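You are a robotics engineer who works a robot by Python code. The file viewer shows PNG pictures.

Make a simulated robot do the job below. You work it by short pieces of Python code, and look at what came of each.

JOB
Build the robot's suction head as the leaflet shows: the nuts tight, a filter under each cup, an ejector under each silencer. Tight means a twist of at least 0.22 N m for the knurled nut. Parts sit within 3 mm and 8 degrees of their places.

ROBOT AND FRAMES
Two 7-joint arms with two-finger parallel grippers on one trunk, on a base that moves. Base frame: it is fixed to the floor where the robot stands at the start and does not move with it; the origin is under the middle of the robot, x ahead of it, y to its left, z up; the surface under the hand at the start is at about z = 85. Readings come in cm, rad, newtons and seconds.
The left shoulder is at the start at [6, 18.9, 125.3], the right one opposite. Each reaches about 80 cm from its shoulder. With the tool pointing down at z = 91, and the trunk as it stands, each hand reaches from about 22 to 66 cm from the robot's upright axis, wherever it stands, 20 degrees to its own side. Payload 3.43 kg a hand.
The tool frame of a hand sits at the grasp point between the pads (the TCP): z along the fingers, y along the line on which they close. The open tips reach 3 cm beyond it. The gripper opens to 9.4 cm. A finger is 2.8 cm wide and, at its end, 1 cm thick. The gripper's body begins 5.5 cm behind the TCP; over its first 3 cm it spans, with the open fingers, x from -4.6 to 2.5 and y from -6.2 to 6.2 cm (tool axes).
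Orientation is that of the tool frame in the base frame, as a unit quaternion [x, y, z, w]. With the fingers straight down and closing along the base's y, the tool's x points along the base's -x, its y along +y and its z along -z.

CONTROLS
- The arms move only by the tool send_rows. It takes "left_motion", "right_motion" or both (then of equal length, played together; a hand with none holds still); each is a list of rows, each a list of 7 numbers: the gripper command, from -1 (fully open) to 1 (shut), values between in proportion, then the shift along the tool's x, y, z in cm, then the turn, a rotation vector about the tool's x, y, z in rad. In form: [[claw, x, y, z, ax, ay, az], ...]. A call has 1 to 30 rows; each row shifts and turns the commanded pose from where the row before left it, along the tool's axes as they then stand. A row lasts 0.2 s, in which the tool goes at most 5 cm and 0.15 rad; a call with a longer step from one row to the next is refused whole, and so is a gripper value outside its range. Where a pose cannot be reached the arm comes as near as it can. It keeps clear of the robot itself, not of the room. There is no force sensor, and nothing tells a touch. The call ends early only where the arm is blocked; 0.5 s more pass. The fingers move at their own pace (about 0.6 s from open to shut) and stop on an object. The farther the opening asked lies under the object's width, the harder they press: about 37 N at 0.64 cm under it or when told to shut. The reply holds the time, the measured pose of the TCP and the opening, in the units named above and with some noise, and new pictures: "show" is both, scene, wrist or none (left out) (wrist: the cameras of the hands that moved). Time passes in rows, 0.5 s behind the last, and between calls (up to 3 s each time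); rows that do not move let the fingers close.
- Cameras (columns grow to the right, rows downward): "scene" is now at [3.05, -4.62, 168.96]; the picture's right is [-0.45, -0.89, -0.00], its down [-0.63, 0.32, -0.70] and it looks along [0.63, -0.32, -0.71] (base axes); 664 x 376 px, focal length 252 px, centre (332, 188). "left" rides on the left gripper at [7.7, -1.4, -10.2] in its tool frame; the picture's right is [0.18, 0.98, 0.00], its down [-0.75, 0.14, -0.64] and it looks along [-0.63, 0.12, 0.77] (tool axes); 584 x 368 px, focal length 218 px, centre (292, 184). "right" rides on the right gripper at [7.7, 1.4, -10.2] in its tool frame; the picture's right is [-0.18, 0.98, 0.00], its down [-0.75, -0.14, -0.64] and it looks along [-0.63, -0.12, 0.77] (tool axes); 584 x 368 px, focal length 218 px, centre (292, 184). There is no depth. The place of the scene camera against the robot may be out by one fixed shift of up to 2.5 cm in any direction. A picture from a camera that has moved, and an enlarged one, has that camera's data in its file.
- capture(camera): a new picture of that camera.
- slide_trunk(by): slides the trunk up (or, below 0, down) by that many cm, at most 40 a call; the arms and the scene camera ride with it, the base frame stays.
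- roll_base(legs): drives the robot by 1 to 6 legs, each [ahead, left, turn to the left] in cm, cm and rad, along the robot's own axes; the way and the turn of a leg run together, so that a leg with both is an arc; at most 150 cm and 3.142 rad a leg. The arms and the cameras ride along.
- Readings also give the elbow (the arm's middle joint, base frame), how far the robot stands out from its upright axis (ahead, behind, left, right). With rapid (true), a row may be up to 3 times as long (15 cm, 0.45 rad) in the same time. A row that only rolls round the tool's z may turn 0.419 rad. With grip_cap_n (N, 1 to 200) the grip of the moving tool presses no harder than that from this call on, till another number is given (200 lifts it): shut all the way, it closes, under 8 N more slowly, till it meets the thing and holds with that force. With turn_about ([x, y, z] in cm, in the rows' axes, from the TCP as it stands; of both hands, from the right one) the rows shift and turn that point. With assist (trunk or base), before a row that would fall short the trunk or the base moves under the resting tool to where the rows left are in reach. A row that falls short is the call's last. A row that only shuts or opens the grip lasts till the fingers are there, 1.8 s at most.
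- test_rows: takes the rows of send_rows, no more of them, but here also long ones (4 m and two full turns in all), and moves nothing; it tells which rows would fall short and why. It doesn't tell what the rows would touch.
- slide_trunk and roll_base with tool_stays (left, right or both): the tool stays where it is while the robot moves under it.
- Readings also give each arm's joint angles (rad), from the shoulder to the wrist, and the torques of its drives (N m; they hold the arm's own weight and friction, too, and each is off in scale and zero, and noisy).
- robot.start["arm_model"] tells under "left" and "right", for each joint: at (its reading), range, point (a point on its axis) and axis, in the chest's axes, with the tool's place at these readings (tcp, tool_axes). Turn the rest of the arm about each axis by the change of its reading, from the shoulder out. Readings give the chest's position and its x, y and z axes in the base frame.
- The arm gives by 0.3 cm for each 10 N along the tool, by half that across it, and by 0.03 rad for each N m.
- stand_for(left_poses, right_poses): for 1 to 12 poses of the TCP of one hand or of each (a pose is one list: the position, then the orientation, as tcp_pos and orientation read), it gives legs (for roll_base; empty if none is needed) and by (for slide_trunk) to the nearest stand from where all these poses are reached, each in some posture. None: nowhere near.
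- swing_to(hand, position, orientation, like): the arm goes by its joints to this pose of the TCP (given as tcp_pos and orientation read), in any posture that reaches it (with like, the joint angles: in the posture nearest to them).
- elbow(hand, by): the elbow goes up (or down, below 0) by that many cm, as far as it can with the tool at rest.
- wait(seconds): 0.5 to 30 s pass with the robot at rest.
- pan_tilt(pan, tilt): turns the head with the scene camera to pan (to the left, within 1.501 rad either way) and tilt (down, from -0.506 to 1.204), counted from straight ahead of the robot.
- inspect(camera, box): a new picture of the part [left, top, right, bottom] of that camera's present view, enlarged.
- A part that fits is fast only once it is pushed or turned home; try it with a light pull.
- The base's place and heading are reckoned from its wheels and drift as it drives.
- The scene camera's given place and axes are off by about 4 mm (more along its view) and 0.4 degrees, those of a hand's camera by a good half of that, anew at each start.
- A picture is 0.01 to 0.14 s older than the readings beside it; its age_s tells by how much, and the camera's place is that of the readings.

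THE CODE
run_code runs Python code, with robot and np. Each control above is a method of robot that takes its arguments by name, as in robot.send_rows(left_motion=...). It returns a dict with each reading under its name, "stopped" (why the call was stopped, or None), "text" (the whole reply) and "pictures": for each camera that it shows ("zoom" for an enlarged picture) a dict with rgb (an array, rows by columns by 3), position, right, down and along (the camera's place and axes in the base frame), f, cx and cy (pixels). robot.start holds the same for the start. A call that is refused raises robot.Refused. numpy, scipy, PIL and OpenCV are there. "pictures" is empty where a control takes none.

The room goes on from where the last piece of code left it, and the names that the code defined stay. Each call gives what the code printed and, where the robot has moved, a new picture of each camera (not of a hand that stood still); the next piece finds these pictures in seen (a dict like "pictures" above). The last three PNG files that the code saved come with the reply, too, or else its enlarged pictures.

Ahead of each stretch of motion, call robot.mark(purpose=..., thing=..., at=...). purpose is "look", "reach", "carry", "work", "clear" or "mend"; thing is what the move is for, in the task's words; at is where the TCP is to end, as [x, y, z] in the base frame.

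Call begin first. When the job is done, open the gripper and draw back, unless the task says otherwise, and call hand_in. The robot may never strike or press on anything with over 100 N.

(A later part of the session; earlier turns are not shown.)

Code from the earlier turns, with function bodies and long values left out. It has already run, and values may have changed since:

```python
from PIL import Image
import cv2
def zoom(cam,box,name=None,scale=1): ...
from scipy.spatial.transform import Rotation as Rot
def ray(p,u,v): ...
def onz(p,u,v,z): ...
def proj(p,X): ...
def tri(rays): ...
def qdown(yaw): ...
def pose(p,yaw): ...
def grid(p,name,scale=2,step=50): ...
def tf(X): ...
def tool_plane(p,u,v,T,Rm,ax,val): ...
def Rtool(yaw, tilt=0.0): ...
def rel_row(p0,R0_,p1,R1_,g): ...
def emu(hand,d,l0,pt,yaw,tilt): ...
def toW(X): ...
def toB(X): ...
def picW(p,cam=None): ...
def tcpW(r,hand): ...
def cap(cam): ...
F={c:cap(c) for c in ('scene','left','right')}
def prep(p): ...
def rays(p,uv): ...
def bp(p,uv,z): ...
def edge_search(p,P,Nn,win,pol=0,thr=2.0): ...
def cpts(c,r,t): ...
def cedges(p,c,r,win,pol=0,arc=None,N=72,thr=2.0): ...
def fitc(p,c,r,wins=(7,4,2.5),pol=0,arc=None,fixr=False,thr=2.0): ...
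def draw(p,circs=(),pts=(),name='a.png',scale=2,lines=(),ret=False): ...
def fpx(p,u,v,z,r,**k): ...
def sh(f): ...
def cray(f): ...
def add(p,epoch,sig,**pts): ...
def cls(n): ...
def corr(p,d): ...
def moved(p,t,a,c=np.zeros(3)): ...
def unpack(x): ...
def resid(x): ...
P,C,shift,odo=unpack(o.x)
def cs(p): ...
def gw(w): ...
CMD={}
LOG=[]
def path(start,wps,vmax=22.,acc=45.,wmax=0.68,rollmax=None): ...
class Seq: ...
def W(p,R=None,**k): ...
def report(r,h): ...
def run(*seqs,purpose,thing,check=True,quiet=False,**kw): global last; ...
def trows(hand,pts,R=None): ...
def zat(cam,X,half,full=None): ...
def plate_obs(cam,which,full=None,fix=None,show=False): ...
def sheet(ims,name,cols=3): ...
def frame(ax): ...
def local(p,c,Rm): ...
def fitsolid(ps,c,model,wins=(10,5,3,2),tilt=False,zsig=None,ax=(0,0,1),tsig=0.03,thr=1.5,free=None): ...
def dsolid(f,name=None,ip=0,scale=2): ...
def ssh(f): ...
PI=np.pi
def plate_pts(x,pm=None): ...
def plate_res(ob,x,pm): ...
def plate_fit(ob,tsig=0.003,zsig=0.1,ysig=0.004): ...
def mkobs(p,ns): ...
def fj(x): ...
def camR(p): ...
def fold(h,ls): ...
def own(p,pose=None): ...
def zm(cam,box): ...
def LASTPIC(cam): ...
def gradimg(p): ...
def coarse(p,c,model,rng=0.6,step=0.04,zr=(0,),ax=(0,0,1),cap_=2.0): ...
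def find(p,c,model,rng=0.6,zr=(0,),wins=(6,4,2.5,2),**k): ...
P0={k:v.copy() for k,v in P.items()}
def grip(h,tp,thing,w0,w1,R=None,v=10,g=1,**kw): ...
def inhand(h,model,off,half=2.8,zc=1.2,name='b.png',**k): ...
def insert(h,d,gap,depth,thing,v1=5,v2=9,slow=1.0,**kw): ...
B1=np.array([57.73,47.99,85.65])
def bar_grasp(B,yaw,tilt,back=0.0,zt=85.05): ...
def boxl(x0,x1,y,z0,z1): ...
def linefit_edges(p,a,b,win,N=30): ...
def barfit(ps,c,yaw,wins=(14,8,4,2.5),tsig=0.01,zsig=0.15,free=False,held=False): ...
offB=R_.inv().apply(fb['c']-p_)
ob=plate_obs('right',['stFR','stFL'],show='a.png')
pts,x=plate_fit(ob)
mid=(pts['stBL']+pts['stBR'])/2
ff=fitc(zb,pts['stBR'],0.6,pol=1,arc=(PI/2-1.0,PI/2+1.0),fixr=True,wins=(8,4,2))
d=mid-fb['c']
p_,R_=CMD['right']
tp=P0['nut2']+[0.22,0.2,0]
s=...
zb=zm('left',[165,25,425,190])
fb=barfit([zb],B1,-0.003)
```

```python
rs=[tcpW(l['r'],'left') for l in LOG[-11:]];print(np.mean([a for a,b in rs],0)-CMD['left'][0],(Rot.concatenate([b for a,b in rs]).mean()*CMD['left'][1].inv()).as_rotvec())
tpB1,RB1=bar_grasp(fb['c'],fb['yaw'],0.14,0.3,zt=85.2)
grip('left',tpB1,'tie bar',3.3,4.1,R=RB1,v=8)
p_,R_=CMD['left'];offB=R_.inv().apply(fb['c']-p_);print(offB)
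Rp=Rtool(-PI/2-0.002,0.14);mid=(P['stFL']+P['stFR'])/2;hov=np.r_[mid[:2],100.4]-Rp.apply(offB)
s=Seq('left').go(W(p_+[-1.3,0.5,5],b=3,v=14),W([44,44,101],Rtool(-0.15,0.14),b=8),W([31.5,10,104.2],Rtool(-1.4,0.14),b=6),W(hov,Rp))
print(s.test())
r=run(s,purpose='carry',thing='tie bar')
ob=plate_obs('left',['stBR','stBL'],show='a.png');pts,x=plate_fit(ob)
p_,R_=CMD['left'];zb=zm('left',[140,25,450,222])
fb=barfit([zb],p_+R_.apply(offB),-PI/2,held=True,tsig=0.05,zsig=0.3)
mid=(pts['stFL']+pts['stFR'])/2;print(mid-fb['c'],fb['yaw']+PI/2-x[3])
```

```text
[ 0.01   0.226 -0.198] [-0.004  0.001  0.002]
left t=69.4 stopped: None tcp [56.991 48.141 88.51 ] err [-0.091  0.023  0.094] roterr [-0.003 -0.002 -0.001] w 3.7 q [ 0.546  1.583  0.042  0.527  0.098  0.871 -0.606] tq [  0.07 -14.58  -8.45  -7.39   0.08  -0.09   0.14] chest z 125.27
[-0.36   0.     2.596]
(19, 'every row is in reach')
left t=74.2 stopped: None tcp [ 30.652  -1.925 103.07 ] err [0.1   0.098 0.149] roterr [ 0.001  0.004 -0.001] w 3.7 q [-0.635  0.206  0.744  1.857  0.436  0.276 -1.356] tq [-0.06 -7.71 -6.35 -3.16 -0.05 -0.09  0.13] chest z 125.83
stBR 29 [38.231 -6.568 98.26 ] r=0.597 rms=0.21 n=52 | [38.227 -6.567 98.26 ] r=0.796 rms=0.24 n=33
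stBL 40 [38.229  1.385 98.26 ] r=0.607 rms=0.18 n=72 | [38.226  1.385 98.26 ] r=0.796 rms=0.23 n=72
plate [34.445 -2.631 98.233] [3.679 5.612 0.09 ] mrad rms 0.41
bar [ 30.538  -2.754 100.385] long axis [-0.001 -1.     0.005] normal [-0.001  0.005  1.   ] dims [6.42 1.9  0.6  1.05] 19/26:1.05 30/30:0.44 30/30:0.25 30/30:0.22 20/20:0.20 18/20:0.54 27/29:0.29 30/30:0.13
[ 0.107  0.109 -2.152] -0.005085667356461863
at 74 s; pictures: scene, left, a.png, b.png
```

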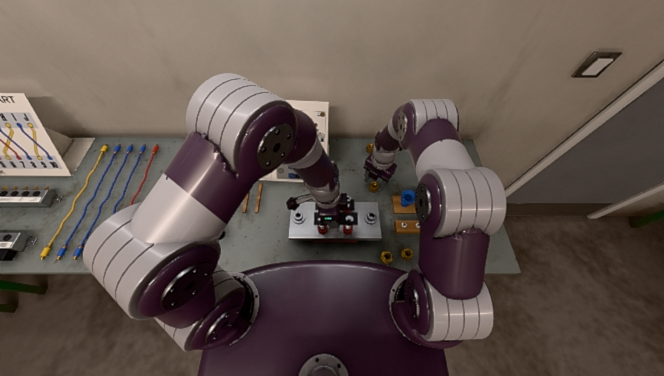

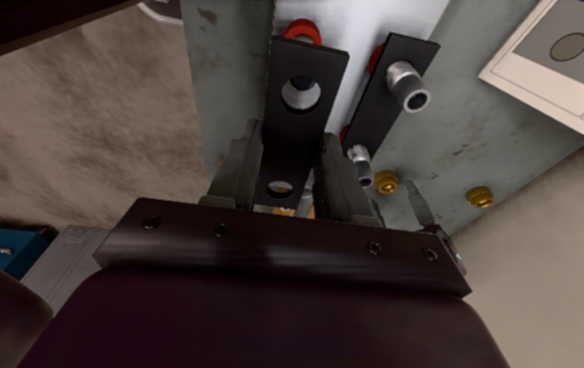

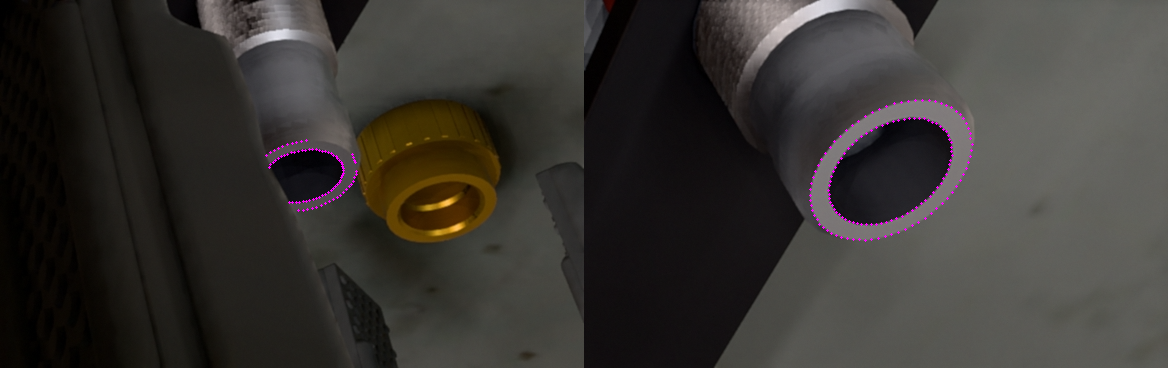

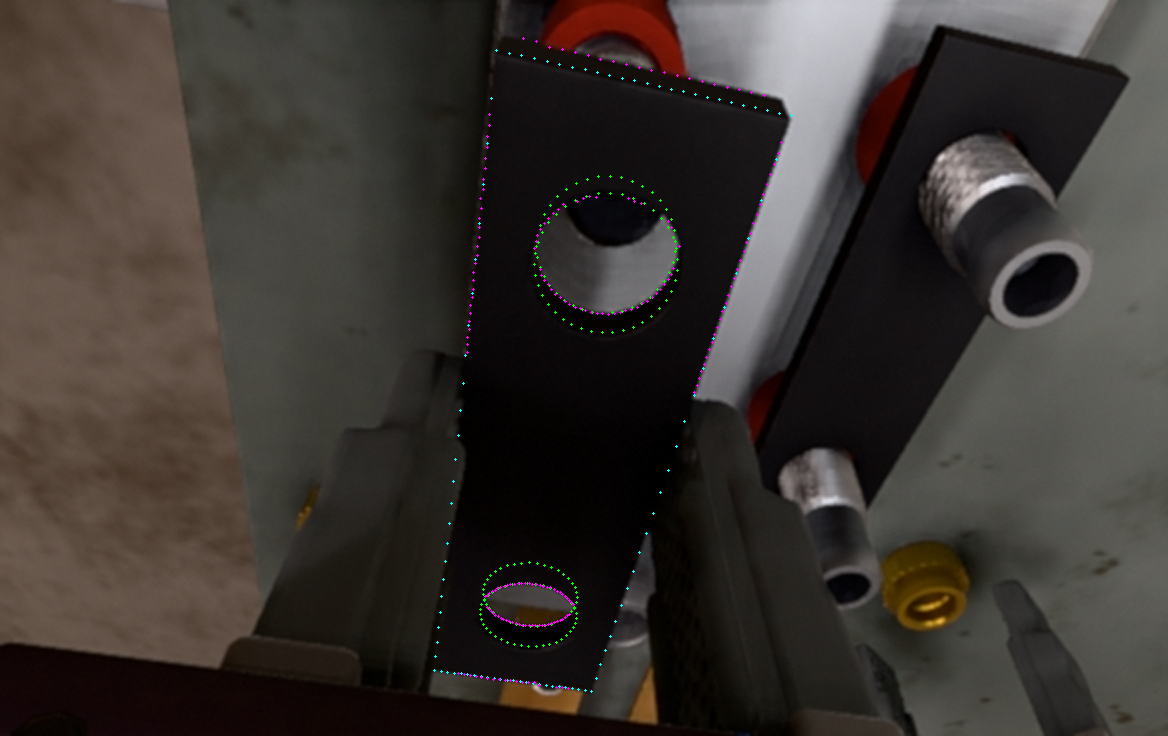

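```python
d=mid-fb['c']
r=insert('left',d*0.85,1.55,6.55,'tie bar',v1=4,v2=6)
zb=zm('left',[140,25,450,222]);grid(zb,'a.png')
```

```text
left t=76.1 stopped: None tcp [30.659 -1.919 96.48 ] err [0.017 0.012 0.109] roterr [ 0.     0.002 -0.001] w 3.7 q [-0.632  0.29   0.988  1.628  0.646  0.19  -1.574] tq [ 0.08 -7.95 -5.21 -2.29  0.04  0.02  0.11] chest z 125.83
at 76 s; pictures: scene, left, a.png
```

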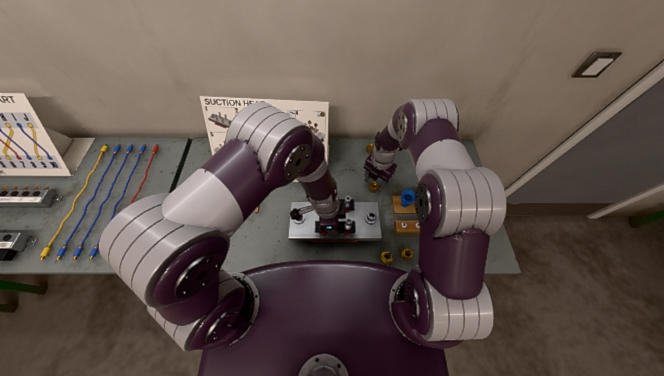

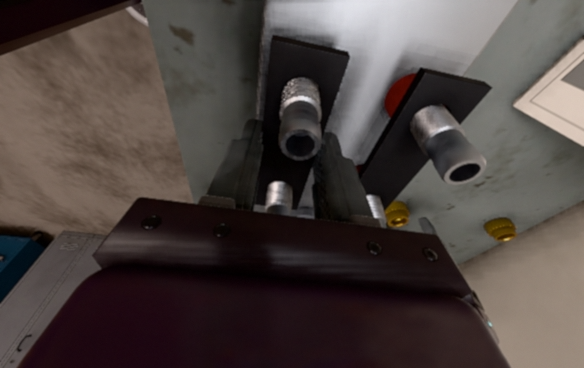

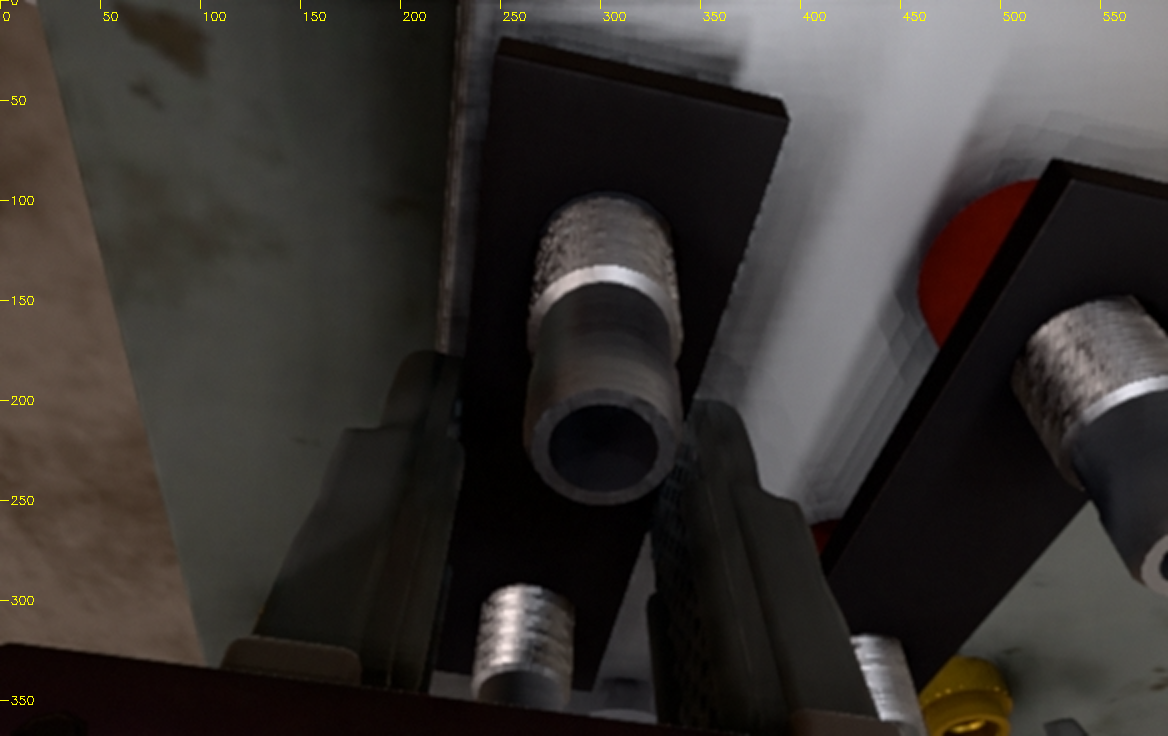

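```python
for yaw in [-0.3,-0.45,-0.6,-0.75]:
  for zz in [99,104]:
    q=own(F['left'],(np.array([30.9,33,zz]),Rtool(yaw)))
    print(yaw,zz,proj(q,[[30.5,1.2,94],[38.1,1.2,94],[30.5,-6.8,94],[38.1,-6.8,94],[30.5,-6.8,103],[34.3,9,94],[34.3,-14.5,94]]).round().tolist())
```

```text
-0.3 99 [[-81.0, 166.0], [4.0, 224.0], [-160.0, 174.0], [-61.0, 229.0], [-413.0, 271.0], [40.0, 191.0], [-170.0, 211.0]]
-0.3 104 [[-17.0, 138.0], [45.0, 192.0], [-84.0, 146.0], [-12.0, 198.0], [-246.0, 207.0], [80.0, 161.0], [-102.0, 180.0]]
-0.45 99 [[-21.0, 205.0], [52.0, 248.0], [-76.0, 219.0], [2.0, 257.0], [-234.0, 312.0], [76.0, 216.0], [-78.0, 250.0]]
-0.45 104 [[27.0, 174.0], [82.0, 216.0], [-23.0, 188.0], [38.0, 226.0], [-132.0, 252.0], [107.0, 185.0], [-31.0, 218.0]]
-0.6 99 [[30.0, 233.0], [93.0, 266.0], [-10.0, 250.0], [55.0, 278.0], [-116.0, 337.0], [109.0, 235.0], [-8.0, 276.0]]
-0.6 104 [[65.0, 202.0], [117.0, 235.0], [28.0, 218.0], [81.0, 247.0], [-49.0, 282.0], [133.0, 204.0], [26.0, 246.0]]
-0.75 99 [[73.0, 254.0], [130.0, 280.0], [44.0, 272.0], [100.0, 293.0], [-30.0, 353.0], [139.0, 250.0], [50.0, 295.0]]
-0.75 104 [[101.0, 223.0], [148.0, 249.0], [72.0, 241.0], [120.0, 263.0], [16.0, 303.0], [158.0, 219.0], [74.0, 266.0]]
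at 76 s; pictures: none, as the robot has not moved
```

```python
run(Seq('left').hold(1,g=gw(5.6)),purpose='clear',thing='tie bar',quiet=True)
p_,R_=CMD['left']
s=Seq('left').go(W([p_[0],p_[1],103.2],b=2.2),W([30.9,33,103],Rtool(-0.56)))
r=run(s,purpose='clear',thing='tie bar')
zl=zm('left',[0,170,130,252]);grid(zl,'a.png')
z=zat('right',P0['nut2']+[0.22,0.2,-1.2],2.9);grid(z,'b.png')
```

```text
left t=80.4 stopped: None tcp [ 30.943  32.821 103.09 ] err [ 0.043 -0.179  0.09 ] roterr [-0.002 -0.004 -0.004] w 5.58 q [ 0.515  0.246  0.639  2.011  0.021  0.243 -1.096] tq [-0.14 -7.71 -5.27 -2.62 -0.05 -0.1   0.13] chest z 126.3
at 80 s; pictures: scene, left, a.png, b.png
```

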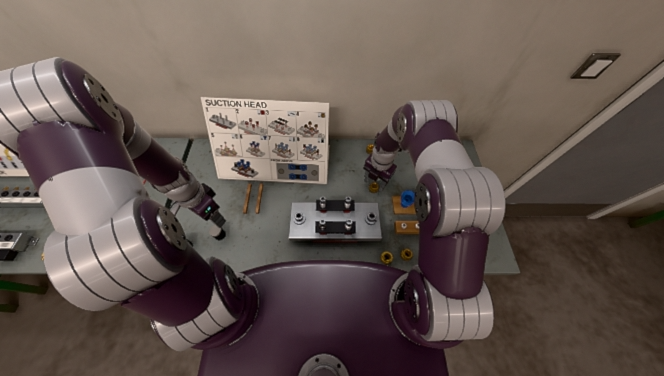

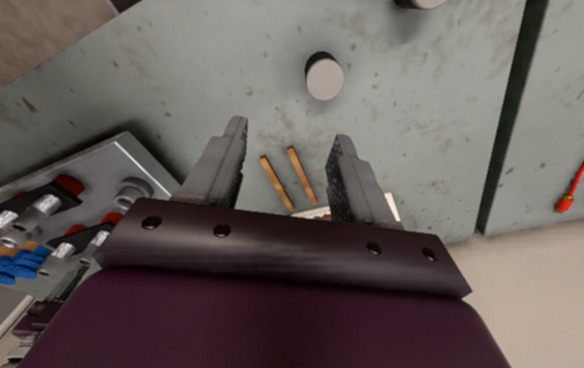

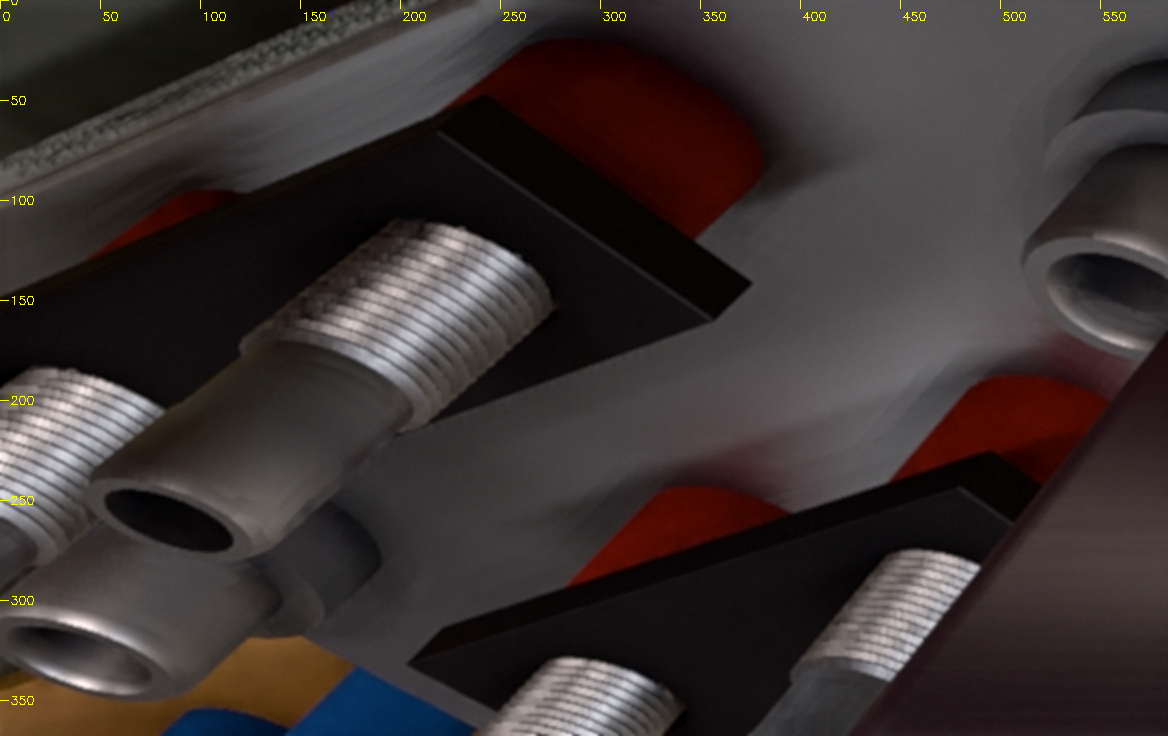

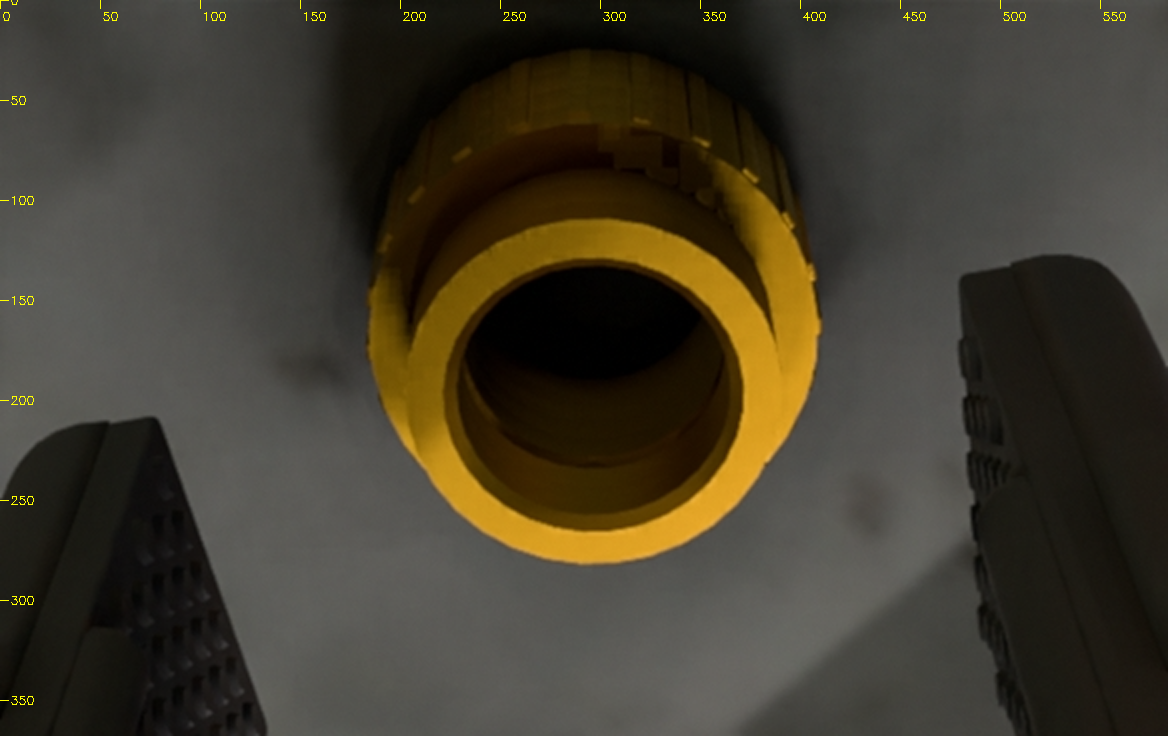

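```python
NUT=[(2.65,1.46,0,None),(2.65,1.14,0,None),(1.65,1.8,0,(-2.0,2.0)),(0,1.8,0,(-1.1,1.1)),(1.65,1.46,0,(-1.1,1.1))]
c1,sc=coarse(z,np.r_[P0['nut2'][:2]+[0.22,0.2],85.05],NUT[:2]);print(c1,sc)
f=fitsolid(z,c1,NUT,wins=(8,6,4,2.5,2),zsig=0.02,free=[(0,0),(0,1),(1,0),(1,1),(2,0),(2,1),(3,1),(4,0)]);print(ssh(f),np.array([m[:2] for m in f['model']]));dsolid(f,'b.png')
```

```text
[ 49.262 -17.73   85.05 ] 0.9592707052671081
[ 49.257 -17.683  85.043] axis [0. 0. 1.] 54/56:0.30 60/60:0.17 42/46:0.60 22/24:0.41 26/26:0.42 [[2.585 1.455]
 [2.581 1.151]
 [1.643 1.803]
 [0.    1.796]
 [1.668 1.46 ]]
at 80 s; pictures: b.png
```

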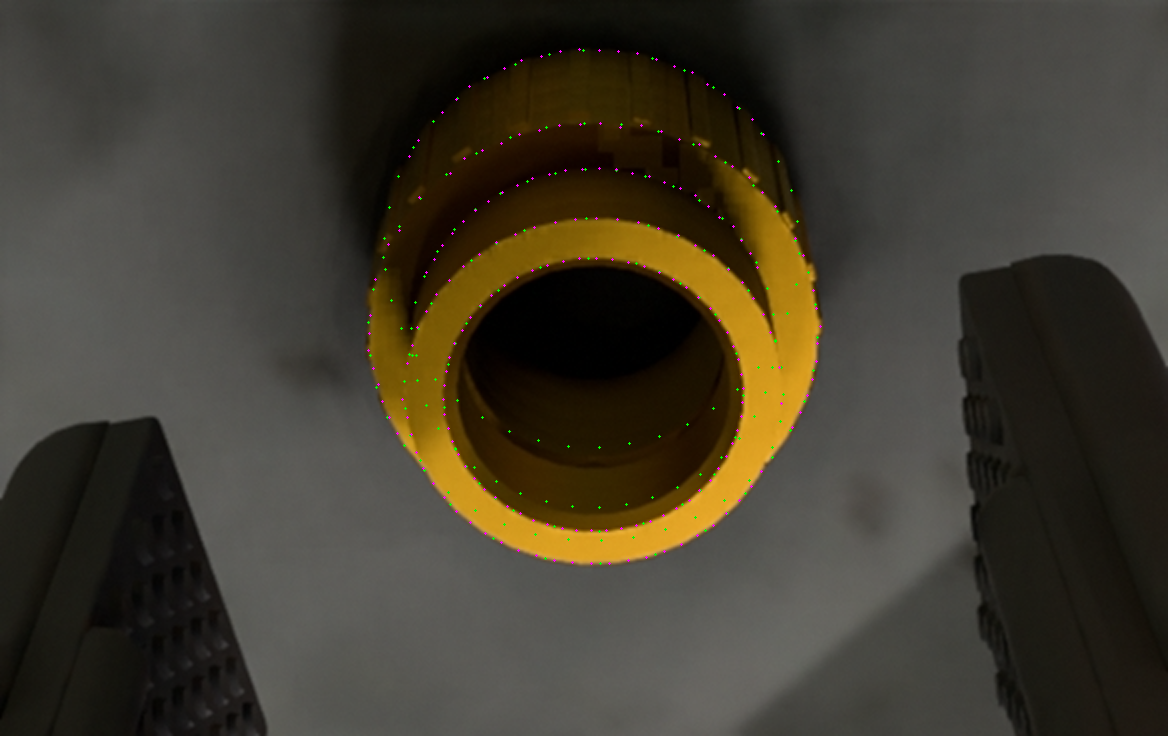

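```python
NUT=[(2.59,1.455,0,None),(2.59,1.15,0,None),(1.65,1.8,0,(-2.0,2.0)),(0,1.8,0,(-1.1,1.1)),(1.66,1.46,0,(-1.1,1.1))]
grip('right',[f['c'][0],f['c'][1],88.4],'knurled nut',3.2,3.9,grip_cap_n=18)
p_,R_=CMD['right'];YS=3.2
s=Seq('right').go(W([p_[0],p_[1],97],b=5),W([42,-11,103.7],Rtool(3.05),b=4),W(np.r_[P['stBR'][:2]+[0.05,0],103.1],Rtool(YS)))
r=run(s,purpose='carry',thing='knurled nut')
ob=plate_obs('right',['stBL','stFR','stFL','poR','poL'],show='a.png');pts,x=plate_fit(ob)
f=inhand('right',NUT,[0,0,3.36],half=3.0,tilt=True,tsig=0.01);print(pts['stBR']-f['c'])
```

```text
right t=82.5 stopped: None tcp [ 49.262 -17.748  88.29 ] err [ 0.006 -0.065 -0.11 ] roterr [ 0.002  0.    -0.004] w 3.41 q [-0.023  0.901  0.682  1.108  0.005  0.449 -2.478] tq [  0.09 -14.01  -9.51  -3.52  -0.06   0.03   0.04] chest z 125.51
right t=84.9 stopped: None tcp [ 38.292  -6.672 103.11 ] err [0.1   0.085 0.01 ] roterr [-0.004 -0.001 -0.002] w 3.41 q [-0.358  0.237  0.782  1.66  -0.009  0.459 -2.836] tq [  0.71 -10.26  -9.1   -3.25   0.04   0.05  -0.02] chest z 125.55
stBL 40 [38.267  1.304 98.26 ] r=0.605 rms=0.12 n=72 | [38.269  1.302 98.26 ] r=0.804 rms=0.27 n=70
stFR 40 [30.635 -6.695 98.26 ] r=0.600 rms=0.13 n=72 | [30.628 -6.694 98.26 ] r=0.815 rms=0.33 n=72
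stFL 5 [23.932 -8.506 98.26 ] r=12.737 rms=9.00 n=0 | [23.932 -8.506 98.26 ] r=0.797 rms=9.00 n=0
poR 40 [ 34.437 -14.487  93.86 ] r=0.963 rms=0.12 n=72 | [ 34.446 -14.481  93.86 ] r=1.247 rms=0.33 n=64
poL 40 [34.449  9.176 93.86 ] r=0.967 rms=0.12 n=72 | [34.451  9.168 93.86 ] r=1.260 rms=0.20 n=70
plate [34.475 -2.707 98.291] [-2.565  3.585  3.029] mrad rms 0.52
held [38.199 -6.774 99.767] axis [0.01  0.005 1.   ] 54/55:0.41 60/60:0.35 34/36:0.57 23/25:0.65 26/26:0.31 sc0.92 tool [0.006 0.017 3.333]
[ 0.066  0.058 -1.501]
at 85 s; pictures: scene, right, a.png, b.png
```

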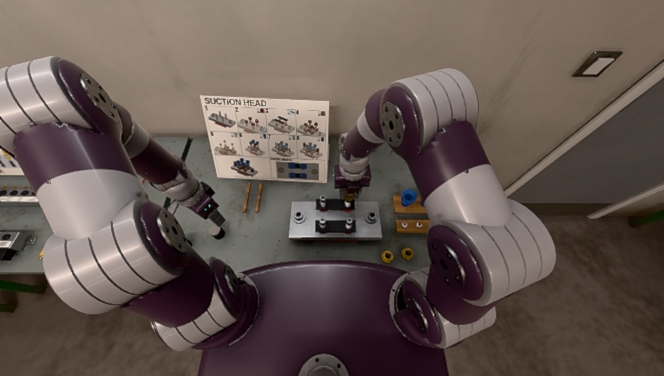

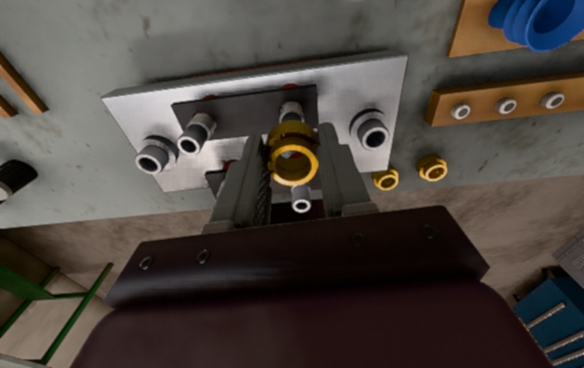

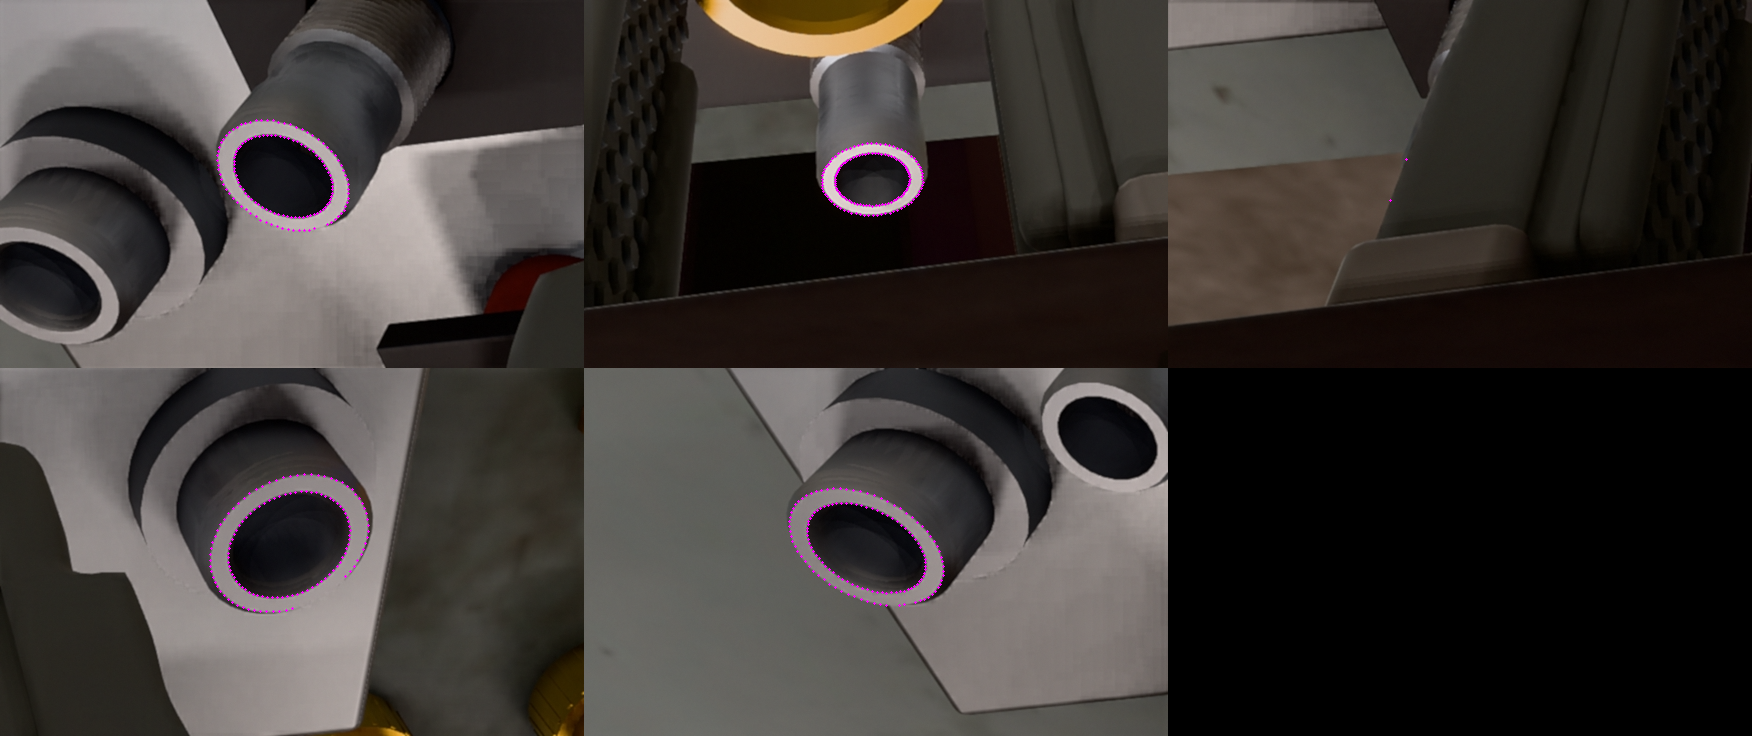

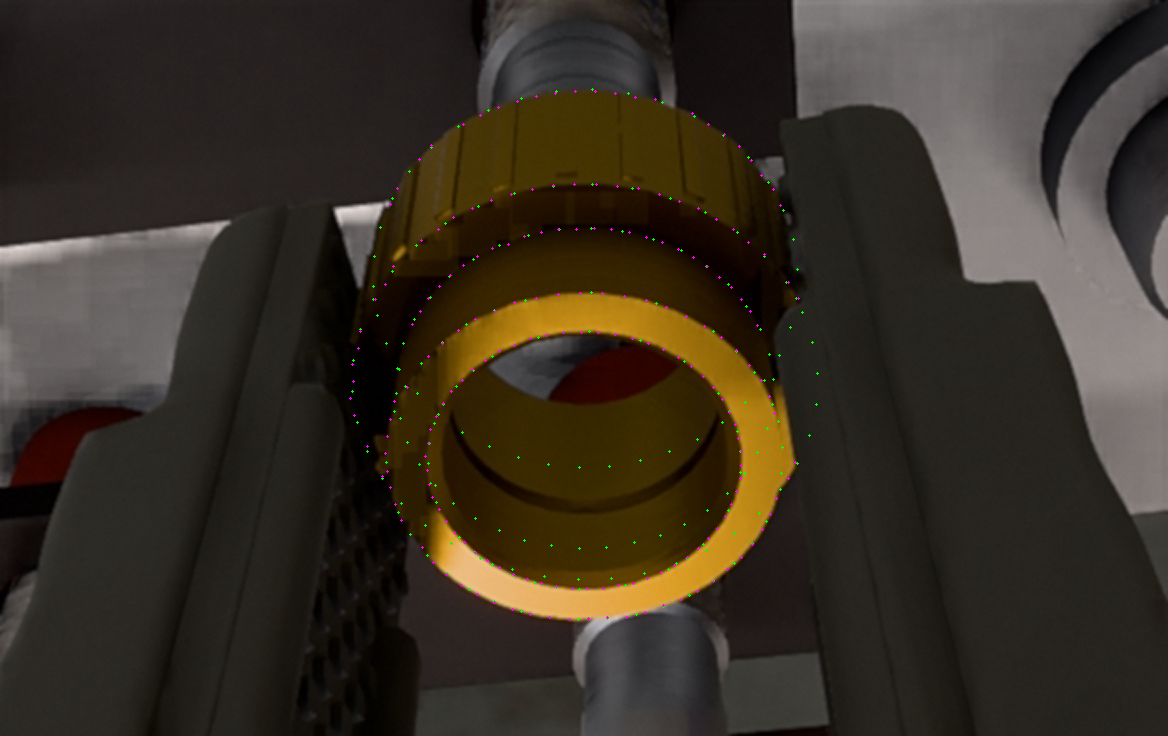

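```python
d=pts['stBR']-f['c']
r=insert('right',d*0.8,1.5,4.2,'knurled nut',v1=4,v2=5)
NUTS=[(2.59,1.455,0,(-2.4,2.4)),(1.65,1.8,0,(-1.3,1.3)),(0,1.8,0,(-1.1,1.1)),(1.66,1.46,0,(-1.1,1.1))]
f=inhand('right',NUTS,[0,0,3.33],half=3.2,rng=0.2,zr=(-0.3,-0.15,0,0.15,0.3))
ob=plate_obs('right',['stBL','poR'],show='a.png');pts,x=plate_fit(ob);print(pts['stBR']-f['c'])
```

```text
right t=86.5 stopped: None tcp [38.322 -6.738 98.8  ] err [ 0.078 -0.027 -0.1  ] roterr [-0.004 -0.001 -0.002] w 3.41 q [-0.36   0.351  0.826  1.6   -0.009  0.363 -2.833] tq [  0.12 -10.99  -8.58  -3.08  -0.03  -0.13   0.08] chest z 125.55
held [38.29  -6.718 95.589] axis [0. 0. 1.] 52/55:0.40 25/27:0.51 25/26:0.35 23/24:0.36 sc0.94 tool [0.045 0.01  3.311]
stBL 40 [38.135  1.357 98.26 ] r=0.614 rms=0.14 n=72 | [38.136  1.355 98.26 ] r=0.812 rms=0.34 n=70
poR 40 [ 34.324 -14.592  93.86 ] r=0.970 rms=0.18 n=72 | [ 34.33  -14.588  93.86 ] r=1.258 rms=0.24 n=51
plate [34.44  -2.769 98.404] [-3.91   4.557 -0.651] mrad rms 0.52
[-0.066 -0.066  2.8  ]
at 86 s; pictures: scene, right, b.png, a.png
```

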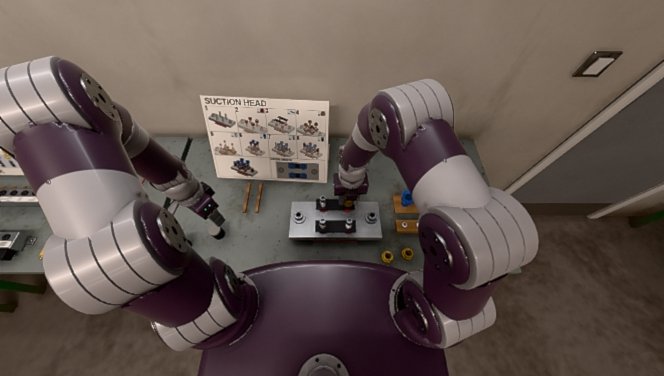

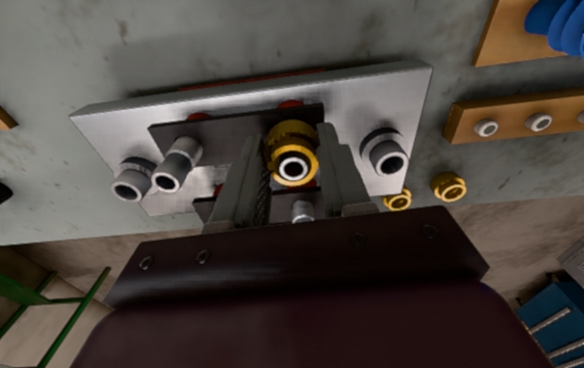

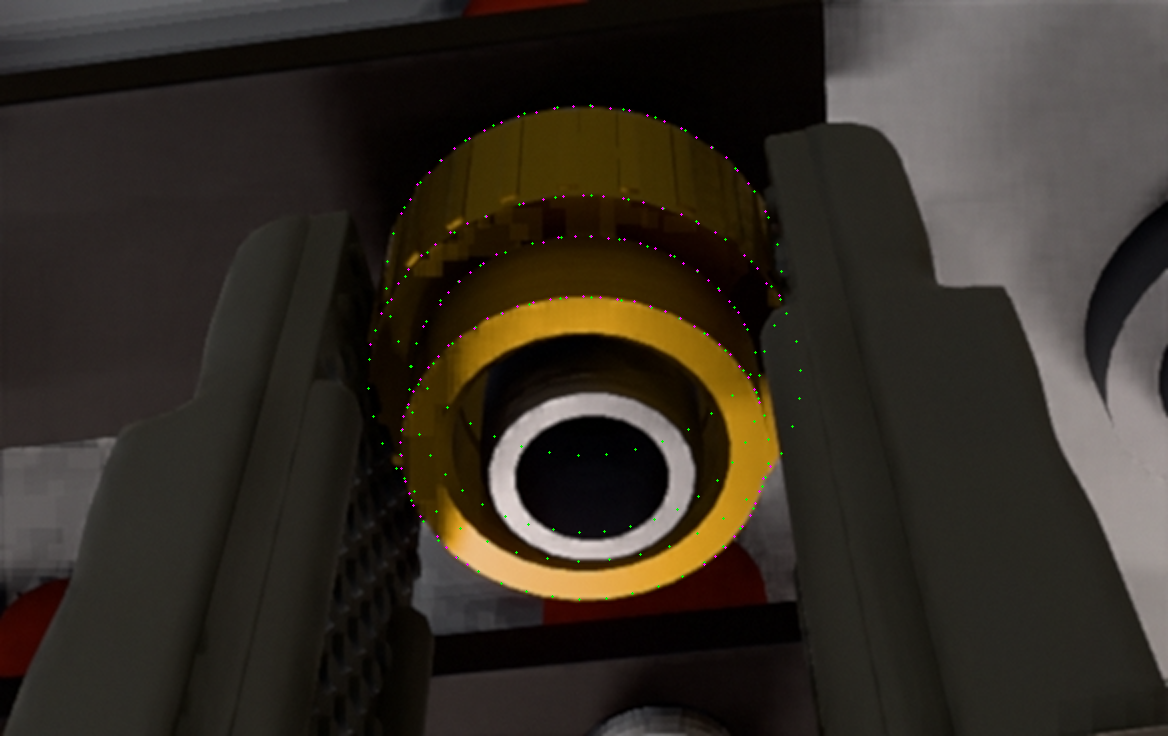

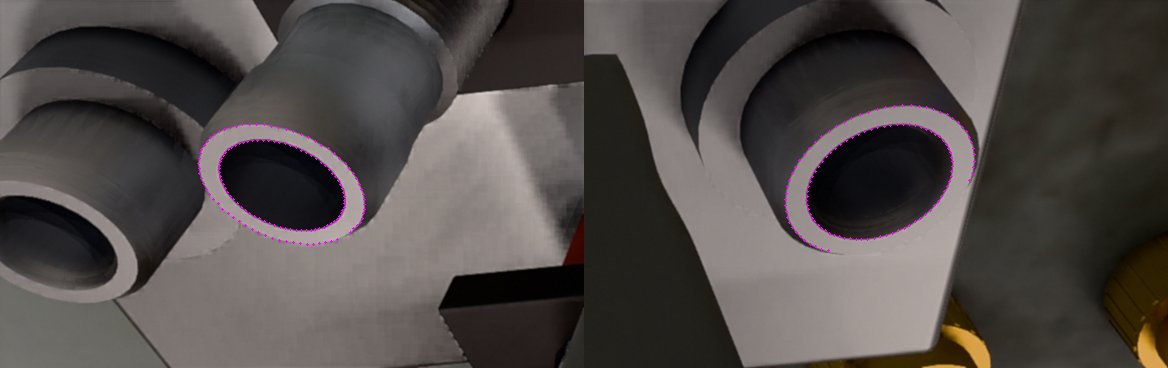

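```python
STEM=[(0,0.6,0,None),(0,0.8,0,None)]
def nut_state(n,off=3.33,show='b.png',h='right'):
    p_,R_=CMD[h];c=p_+R_.apply([0,0,off])
    zh=zat(h,c+[0,0,2.2],3.4)
    f=find(zh,c,NUTS,rng=0.25,zr=(-0.45,-0.3,-0.15,0,0.15,0.3,0.45))
    g=find(zh,np.r_[f['c'][:2],98.33],STEM,rng=0.25,zr=(-0.2,0,0.2),zsig=0.2)
    # depth of the stem top from the nut's axis (same vertical line)
    o=zh['position'];dv=g['c']-o;t=((f['c']-o)[:2]@dv[:2])/(dv[:2]@dv[:2]);g2=o+dv*t
    im=dsolid(f);q=proj(zh,cpts(g['c'],0.8,np.linspace(0,6.28,40)))*2
    for u,v in q: cv2.circle(im,(int(u),int(v)),1,(255,0,0),-1)
    if show: Image.fromarray(im).save(show)
    print('nut',f['c'],'tool',R_.inv().apply(f['c']-p_),f['stat'],'| stem',g['c'],g['stat'],'| below top %.3f / by axis %.3f'%(g['c'][2]-f['c'][2],g2[2]-f['c'][2]))
    return f,g
f,g=nut_state('stBR')
p_,R_=CMD['right']
r=run(Seq('right').go(W(p_+[-0.03,-0.03,-1.3],v=2.5)),purpose='carry',thing='knurled nut')
f,g=nut_state('stBR')
```

```text
nut [38.295 -6.72  95.6  ] tool [0.05  0.011 3.3  ] 52/53:0.42 25/27:0.52 25/25:0.36 22/26:0.36 sc0.93 | stem [38.315 -6.775 98.506] 60/60:0.77 60/60:0.26 sc1.00 | below top 2.906 / by axis 2.871
right t=87.3 stopped: None tcp [38.087 -6.756 97.83 ] err [-0.128 -0.015  0.23 ] roterr [-0.002 -0.001 -0.002] w 3.41 q [-0.358  0.379  0.834  1.583 -0.005  0.346 -2.838] tq [ 1.37 -7.55 -5.19 -1.93 -0.08 -0.46 -0.03] chest z 125.5
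nut [38.256 -6.752 94.295] tool [0.041 0.013 3.305] 51/53:0.38 28/28:0.62 26/26:0.39 22/24:0.40 sc0.92 | stem [38.302 -6.769 98.012] 60/60:0.51 56/58:0.48 sc1.00 | below top 3.717 / by axis 3.657
at 87 s; pictures: scene, right, b.png
```

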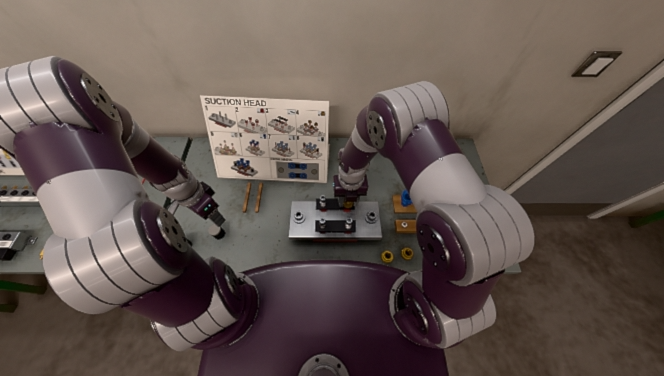

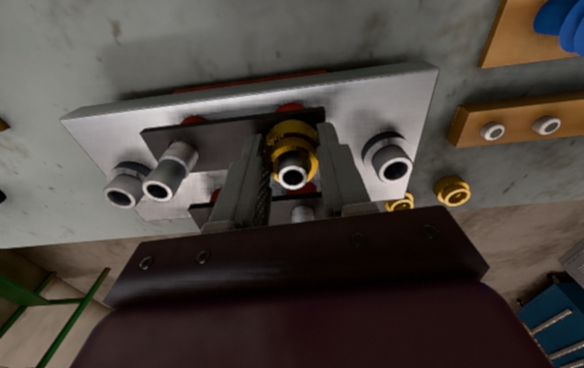

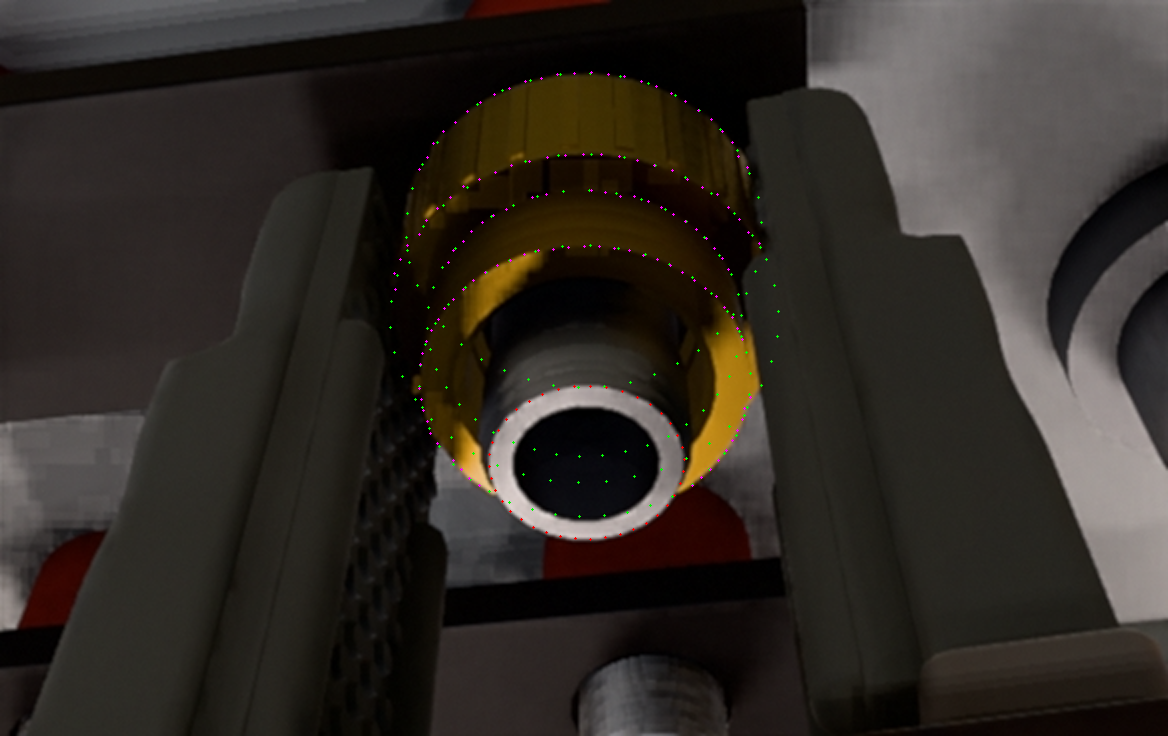

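```python
def roll_rows(total,step=0.41):
    n=int(np.ceil((abs(total)-0.0)/step+1.0));w=np.ones(n);w[0]=0.5;w[-1]=0.5
    a=w/w.sum()*total;assert abs(a).max()<=0.419;return a
def roll(s,total,dz=0.0,g=None,step=0.41):
    for a in roll_rows(total,step):
        if g is not None: s.g=g
        row=[s.g,0.,0.,float(dz*a/total),0.,0.,float(a)]
        s.p=s.p+s.R.apply(row[1:4]);s.R=s.R*Rot.from_rotvec([0,0,a]);s.rows.append(row)
    return s
s=roll(Seq('right'),5.65)
r=run(s,purpose='work',thing='knurled nut')
f,g=nut_state('stBR')
```

```text
right t=90.7 stopped: None tcp [38.227 -6.781 97.8  ] err [ 0.012 -0.04   0.2  ] roterr [-0.001  0.002  0.002] w 3.41 q [-0.356  0.401  0.799  1.607 -0.002  0.333  2.803] tq [ 0.64 -9.59 -7.64 -2.36 -0.01 -0.33  0.09] chest z 125.62
nut [38.265 -6.719 94.348] tool [0.052 0.015 3.252] 41/53:0.56 20/23:0.37 25/26:0.39 23/25:0.34 sc0.90 | stem [38.249 -6.731 98.107] 60/60:0.16 51/56:0.43 sc0.96 | below top 3.759 / by axis 3.783
at 91 s; pictures: scene, right, b.png
```

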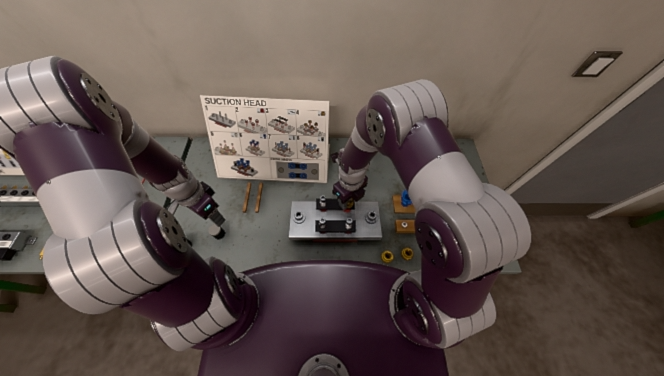

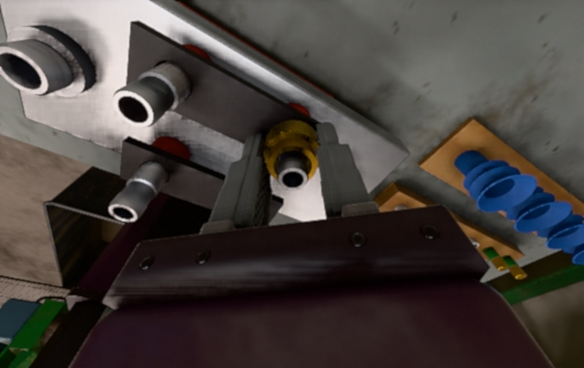

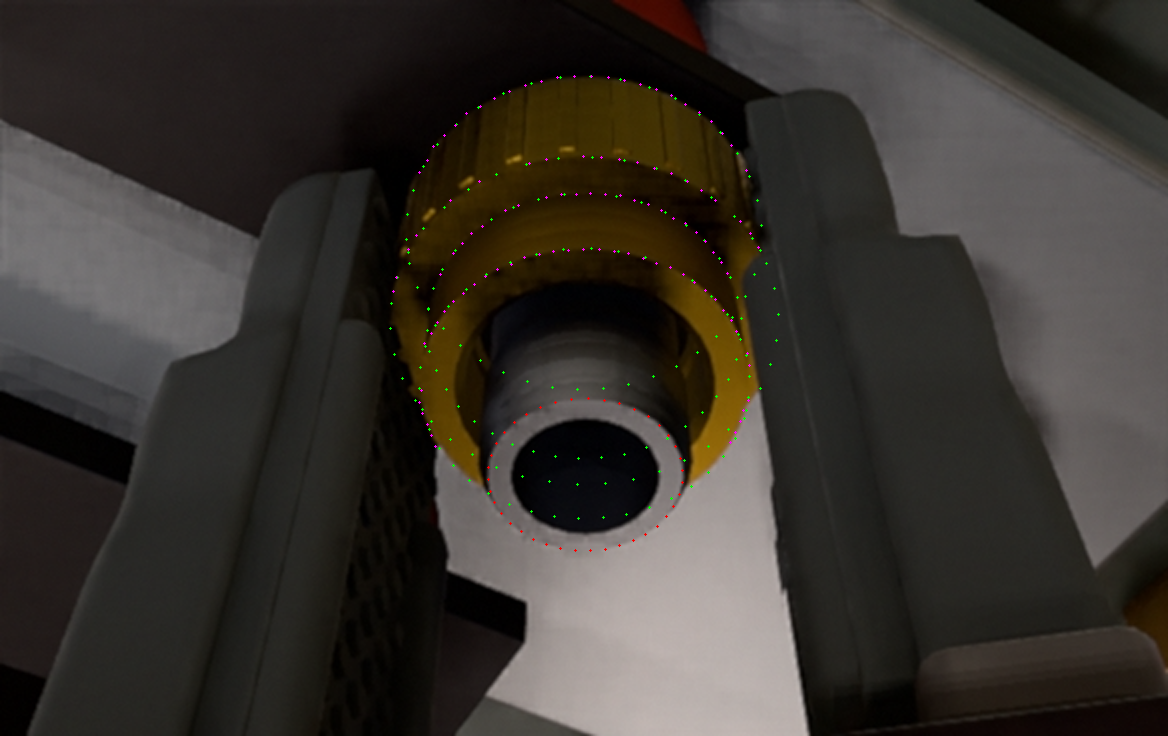

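```python
def spin(s,angs,dz=0.0):
    tot=sum(abs(a) for a in angs)
    for a in angs:
        row=[s.g,0.,0.,float(dz*abs(a)/tot),0.,0.,float(a)]
        s.p=s.p+s.R.apply(row[1:4]);s.R=s.R*Rot.from_rotvec([0,0,a]);s.rows.append(row)
    return s
def angs(total,first=None):
    n=int(np.ceil((abs(total)+0.14)/0.417));w=np.ones(n)
    rest=abs(total)-0.417*(n-1)
    if rest<0.27 or n==1: a=np.r_[min(0.27,abs(total)),np.full(n-1,(abs(total)-min(0.27,abs(total)))/max(n-1,1))]
    else: a=np.r_[rest,np.full(n-1,0.417)]
    return list(np.sign(total)*a)
def cycle(back=5.65,fwd=5.65,dz=0.0,dzb=0.0):
    s=Seq('right').hold(1,g=gw(4.7));spin(s,angs(-back)[::-1],dzb);s.hold(1,g=1);spin(s,angs(fwd),dz)
    return run(s,purpose='work',thing='knurled nut')
print(angs(5.65),len(angs(5.65)))
try:
    r=cycle(dzb=-0.1,dz=0.13)
except robot.Refused as e:
    print('refused',e);r=cycle()
f,g=nut_state('stBR')
```

```text
[np.float64(0.27), np.float64(0.4138461538461539), np.float64(0.4138461538461539), np.float64(0.4138461538461539), np.float64(0.4138461538461539), np.float64(0.4138461538461539), np.float64(0.4138461538461539), np.float64(0.4138461538461539), np.float64(0.4138461538461539), np.float64(0.4138461538461539), np.float64(0.4138461538461539), np.float64(0.4138461538461539), np.float64(0.4138461538461539), np.float64(0.4138461538461539)] 14
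right t=98.5 stopped: None tcp [38.317 -6.624 97.42 ] err [ 0.102  0.117 -0.15 ] roterr [ 0.003 -0.     0.004] w 3.41 q [-0.356  0.403  0.798  1.614  0.005  0.325  2.794] tq [  0.43 -11.23  -8.51  -2.32  -0.09  -0.01   0.03] chest z 125.36
nut [38.229 -6.735 94.373] tool [0.015 0.004 3.197] 52/54:0.57 22/25:0.43 24/26:0.49 22/25:0.46 sc0.91 | stem [38.265 -6.714 98.379] 60/60:0.16 52/57:0.42 sc0.94 | below top 4.006 / by axis 3.955
at 99 s; pictures: scene, b.png
```

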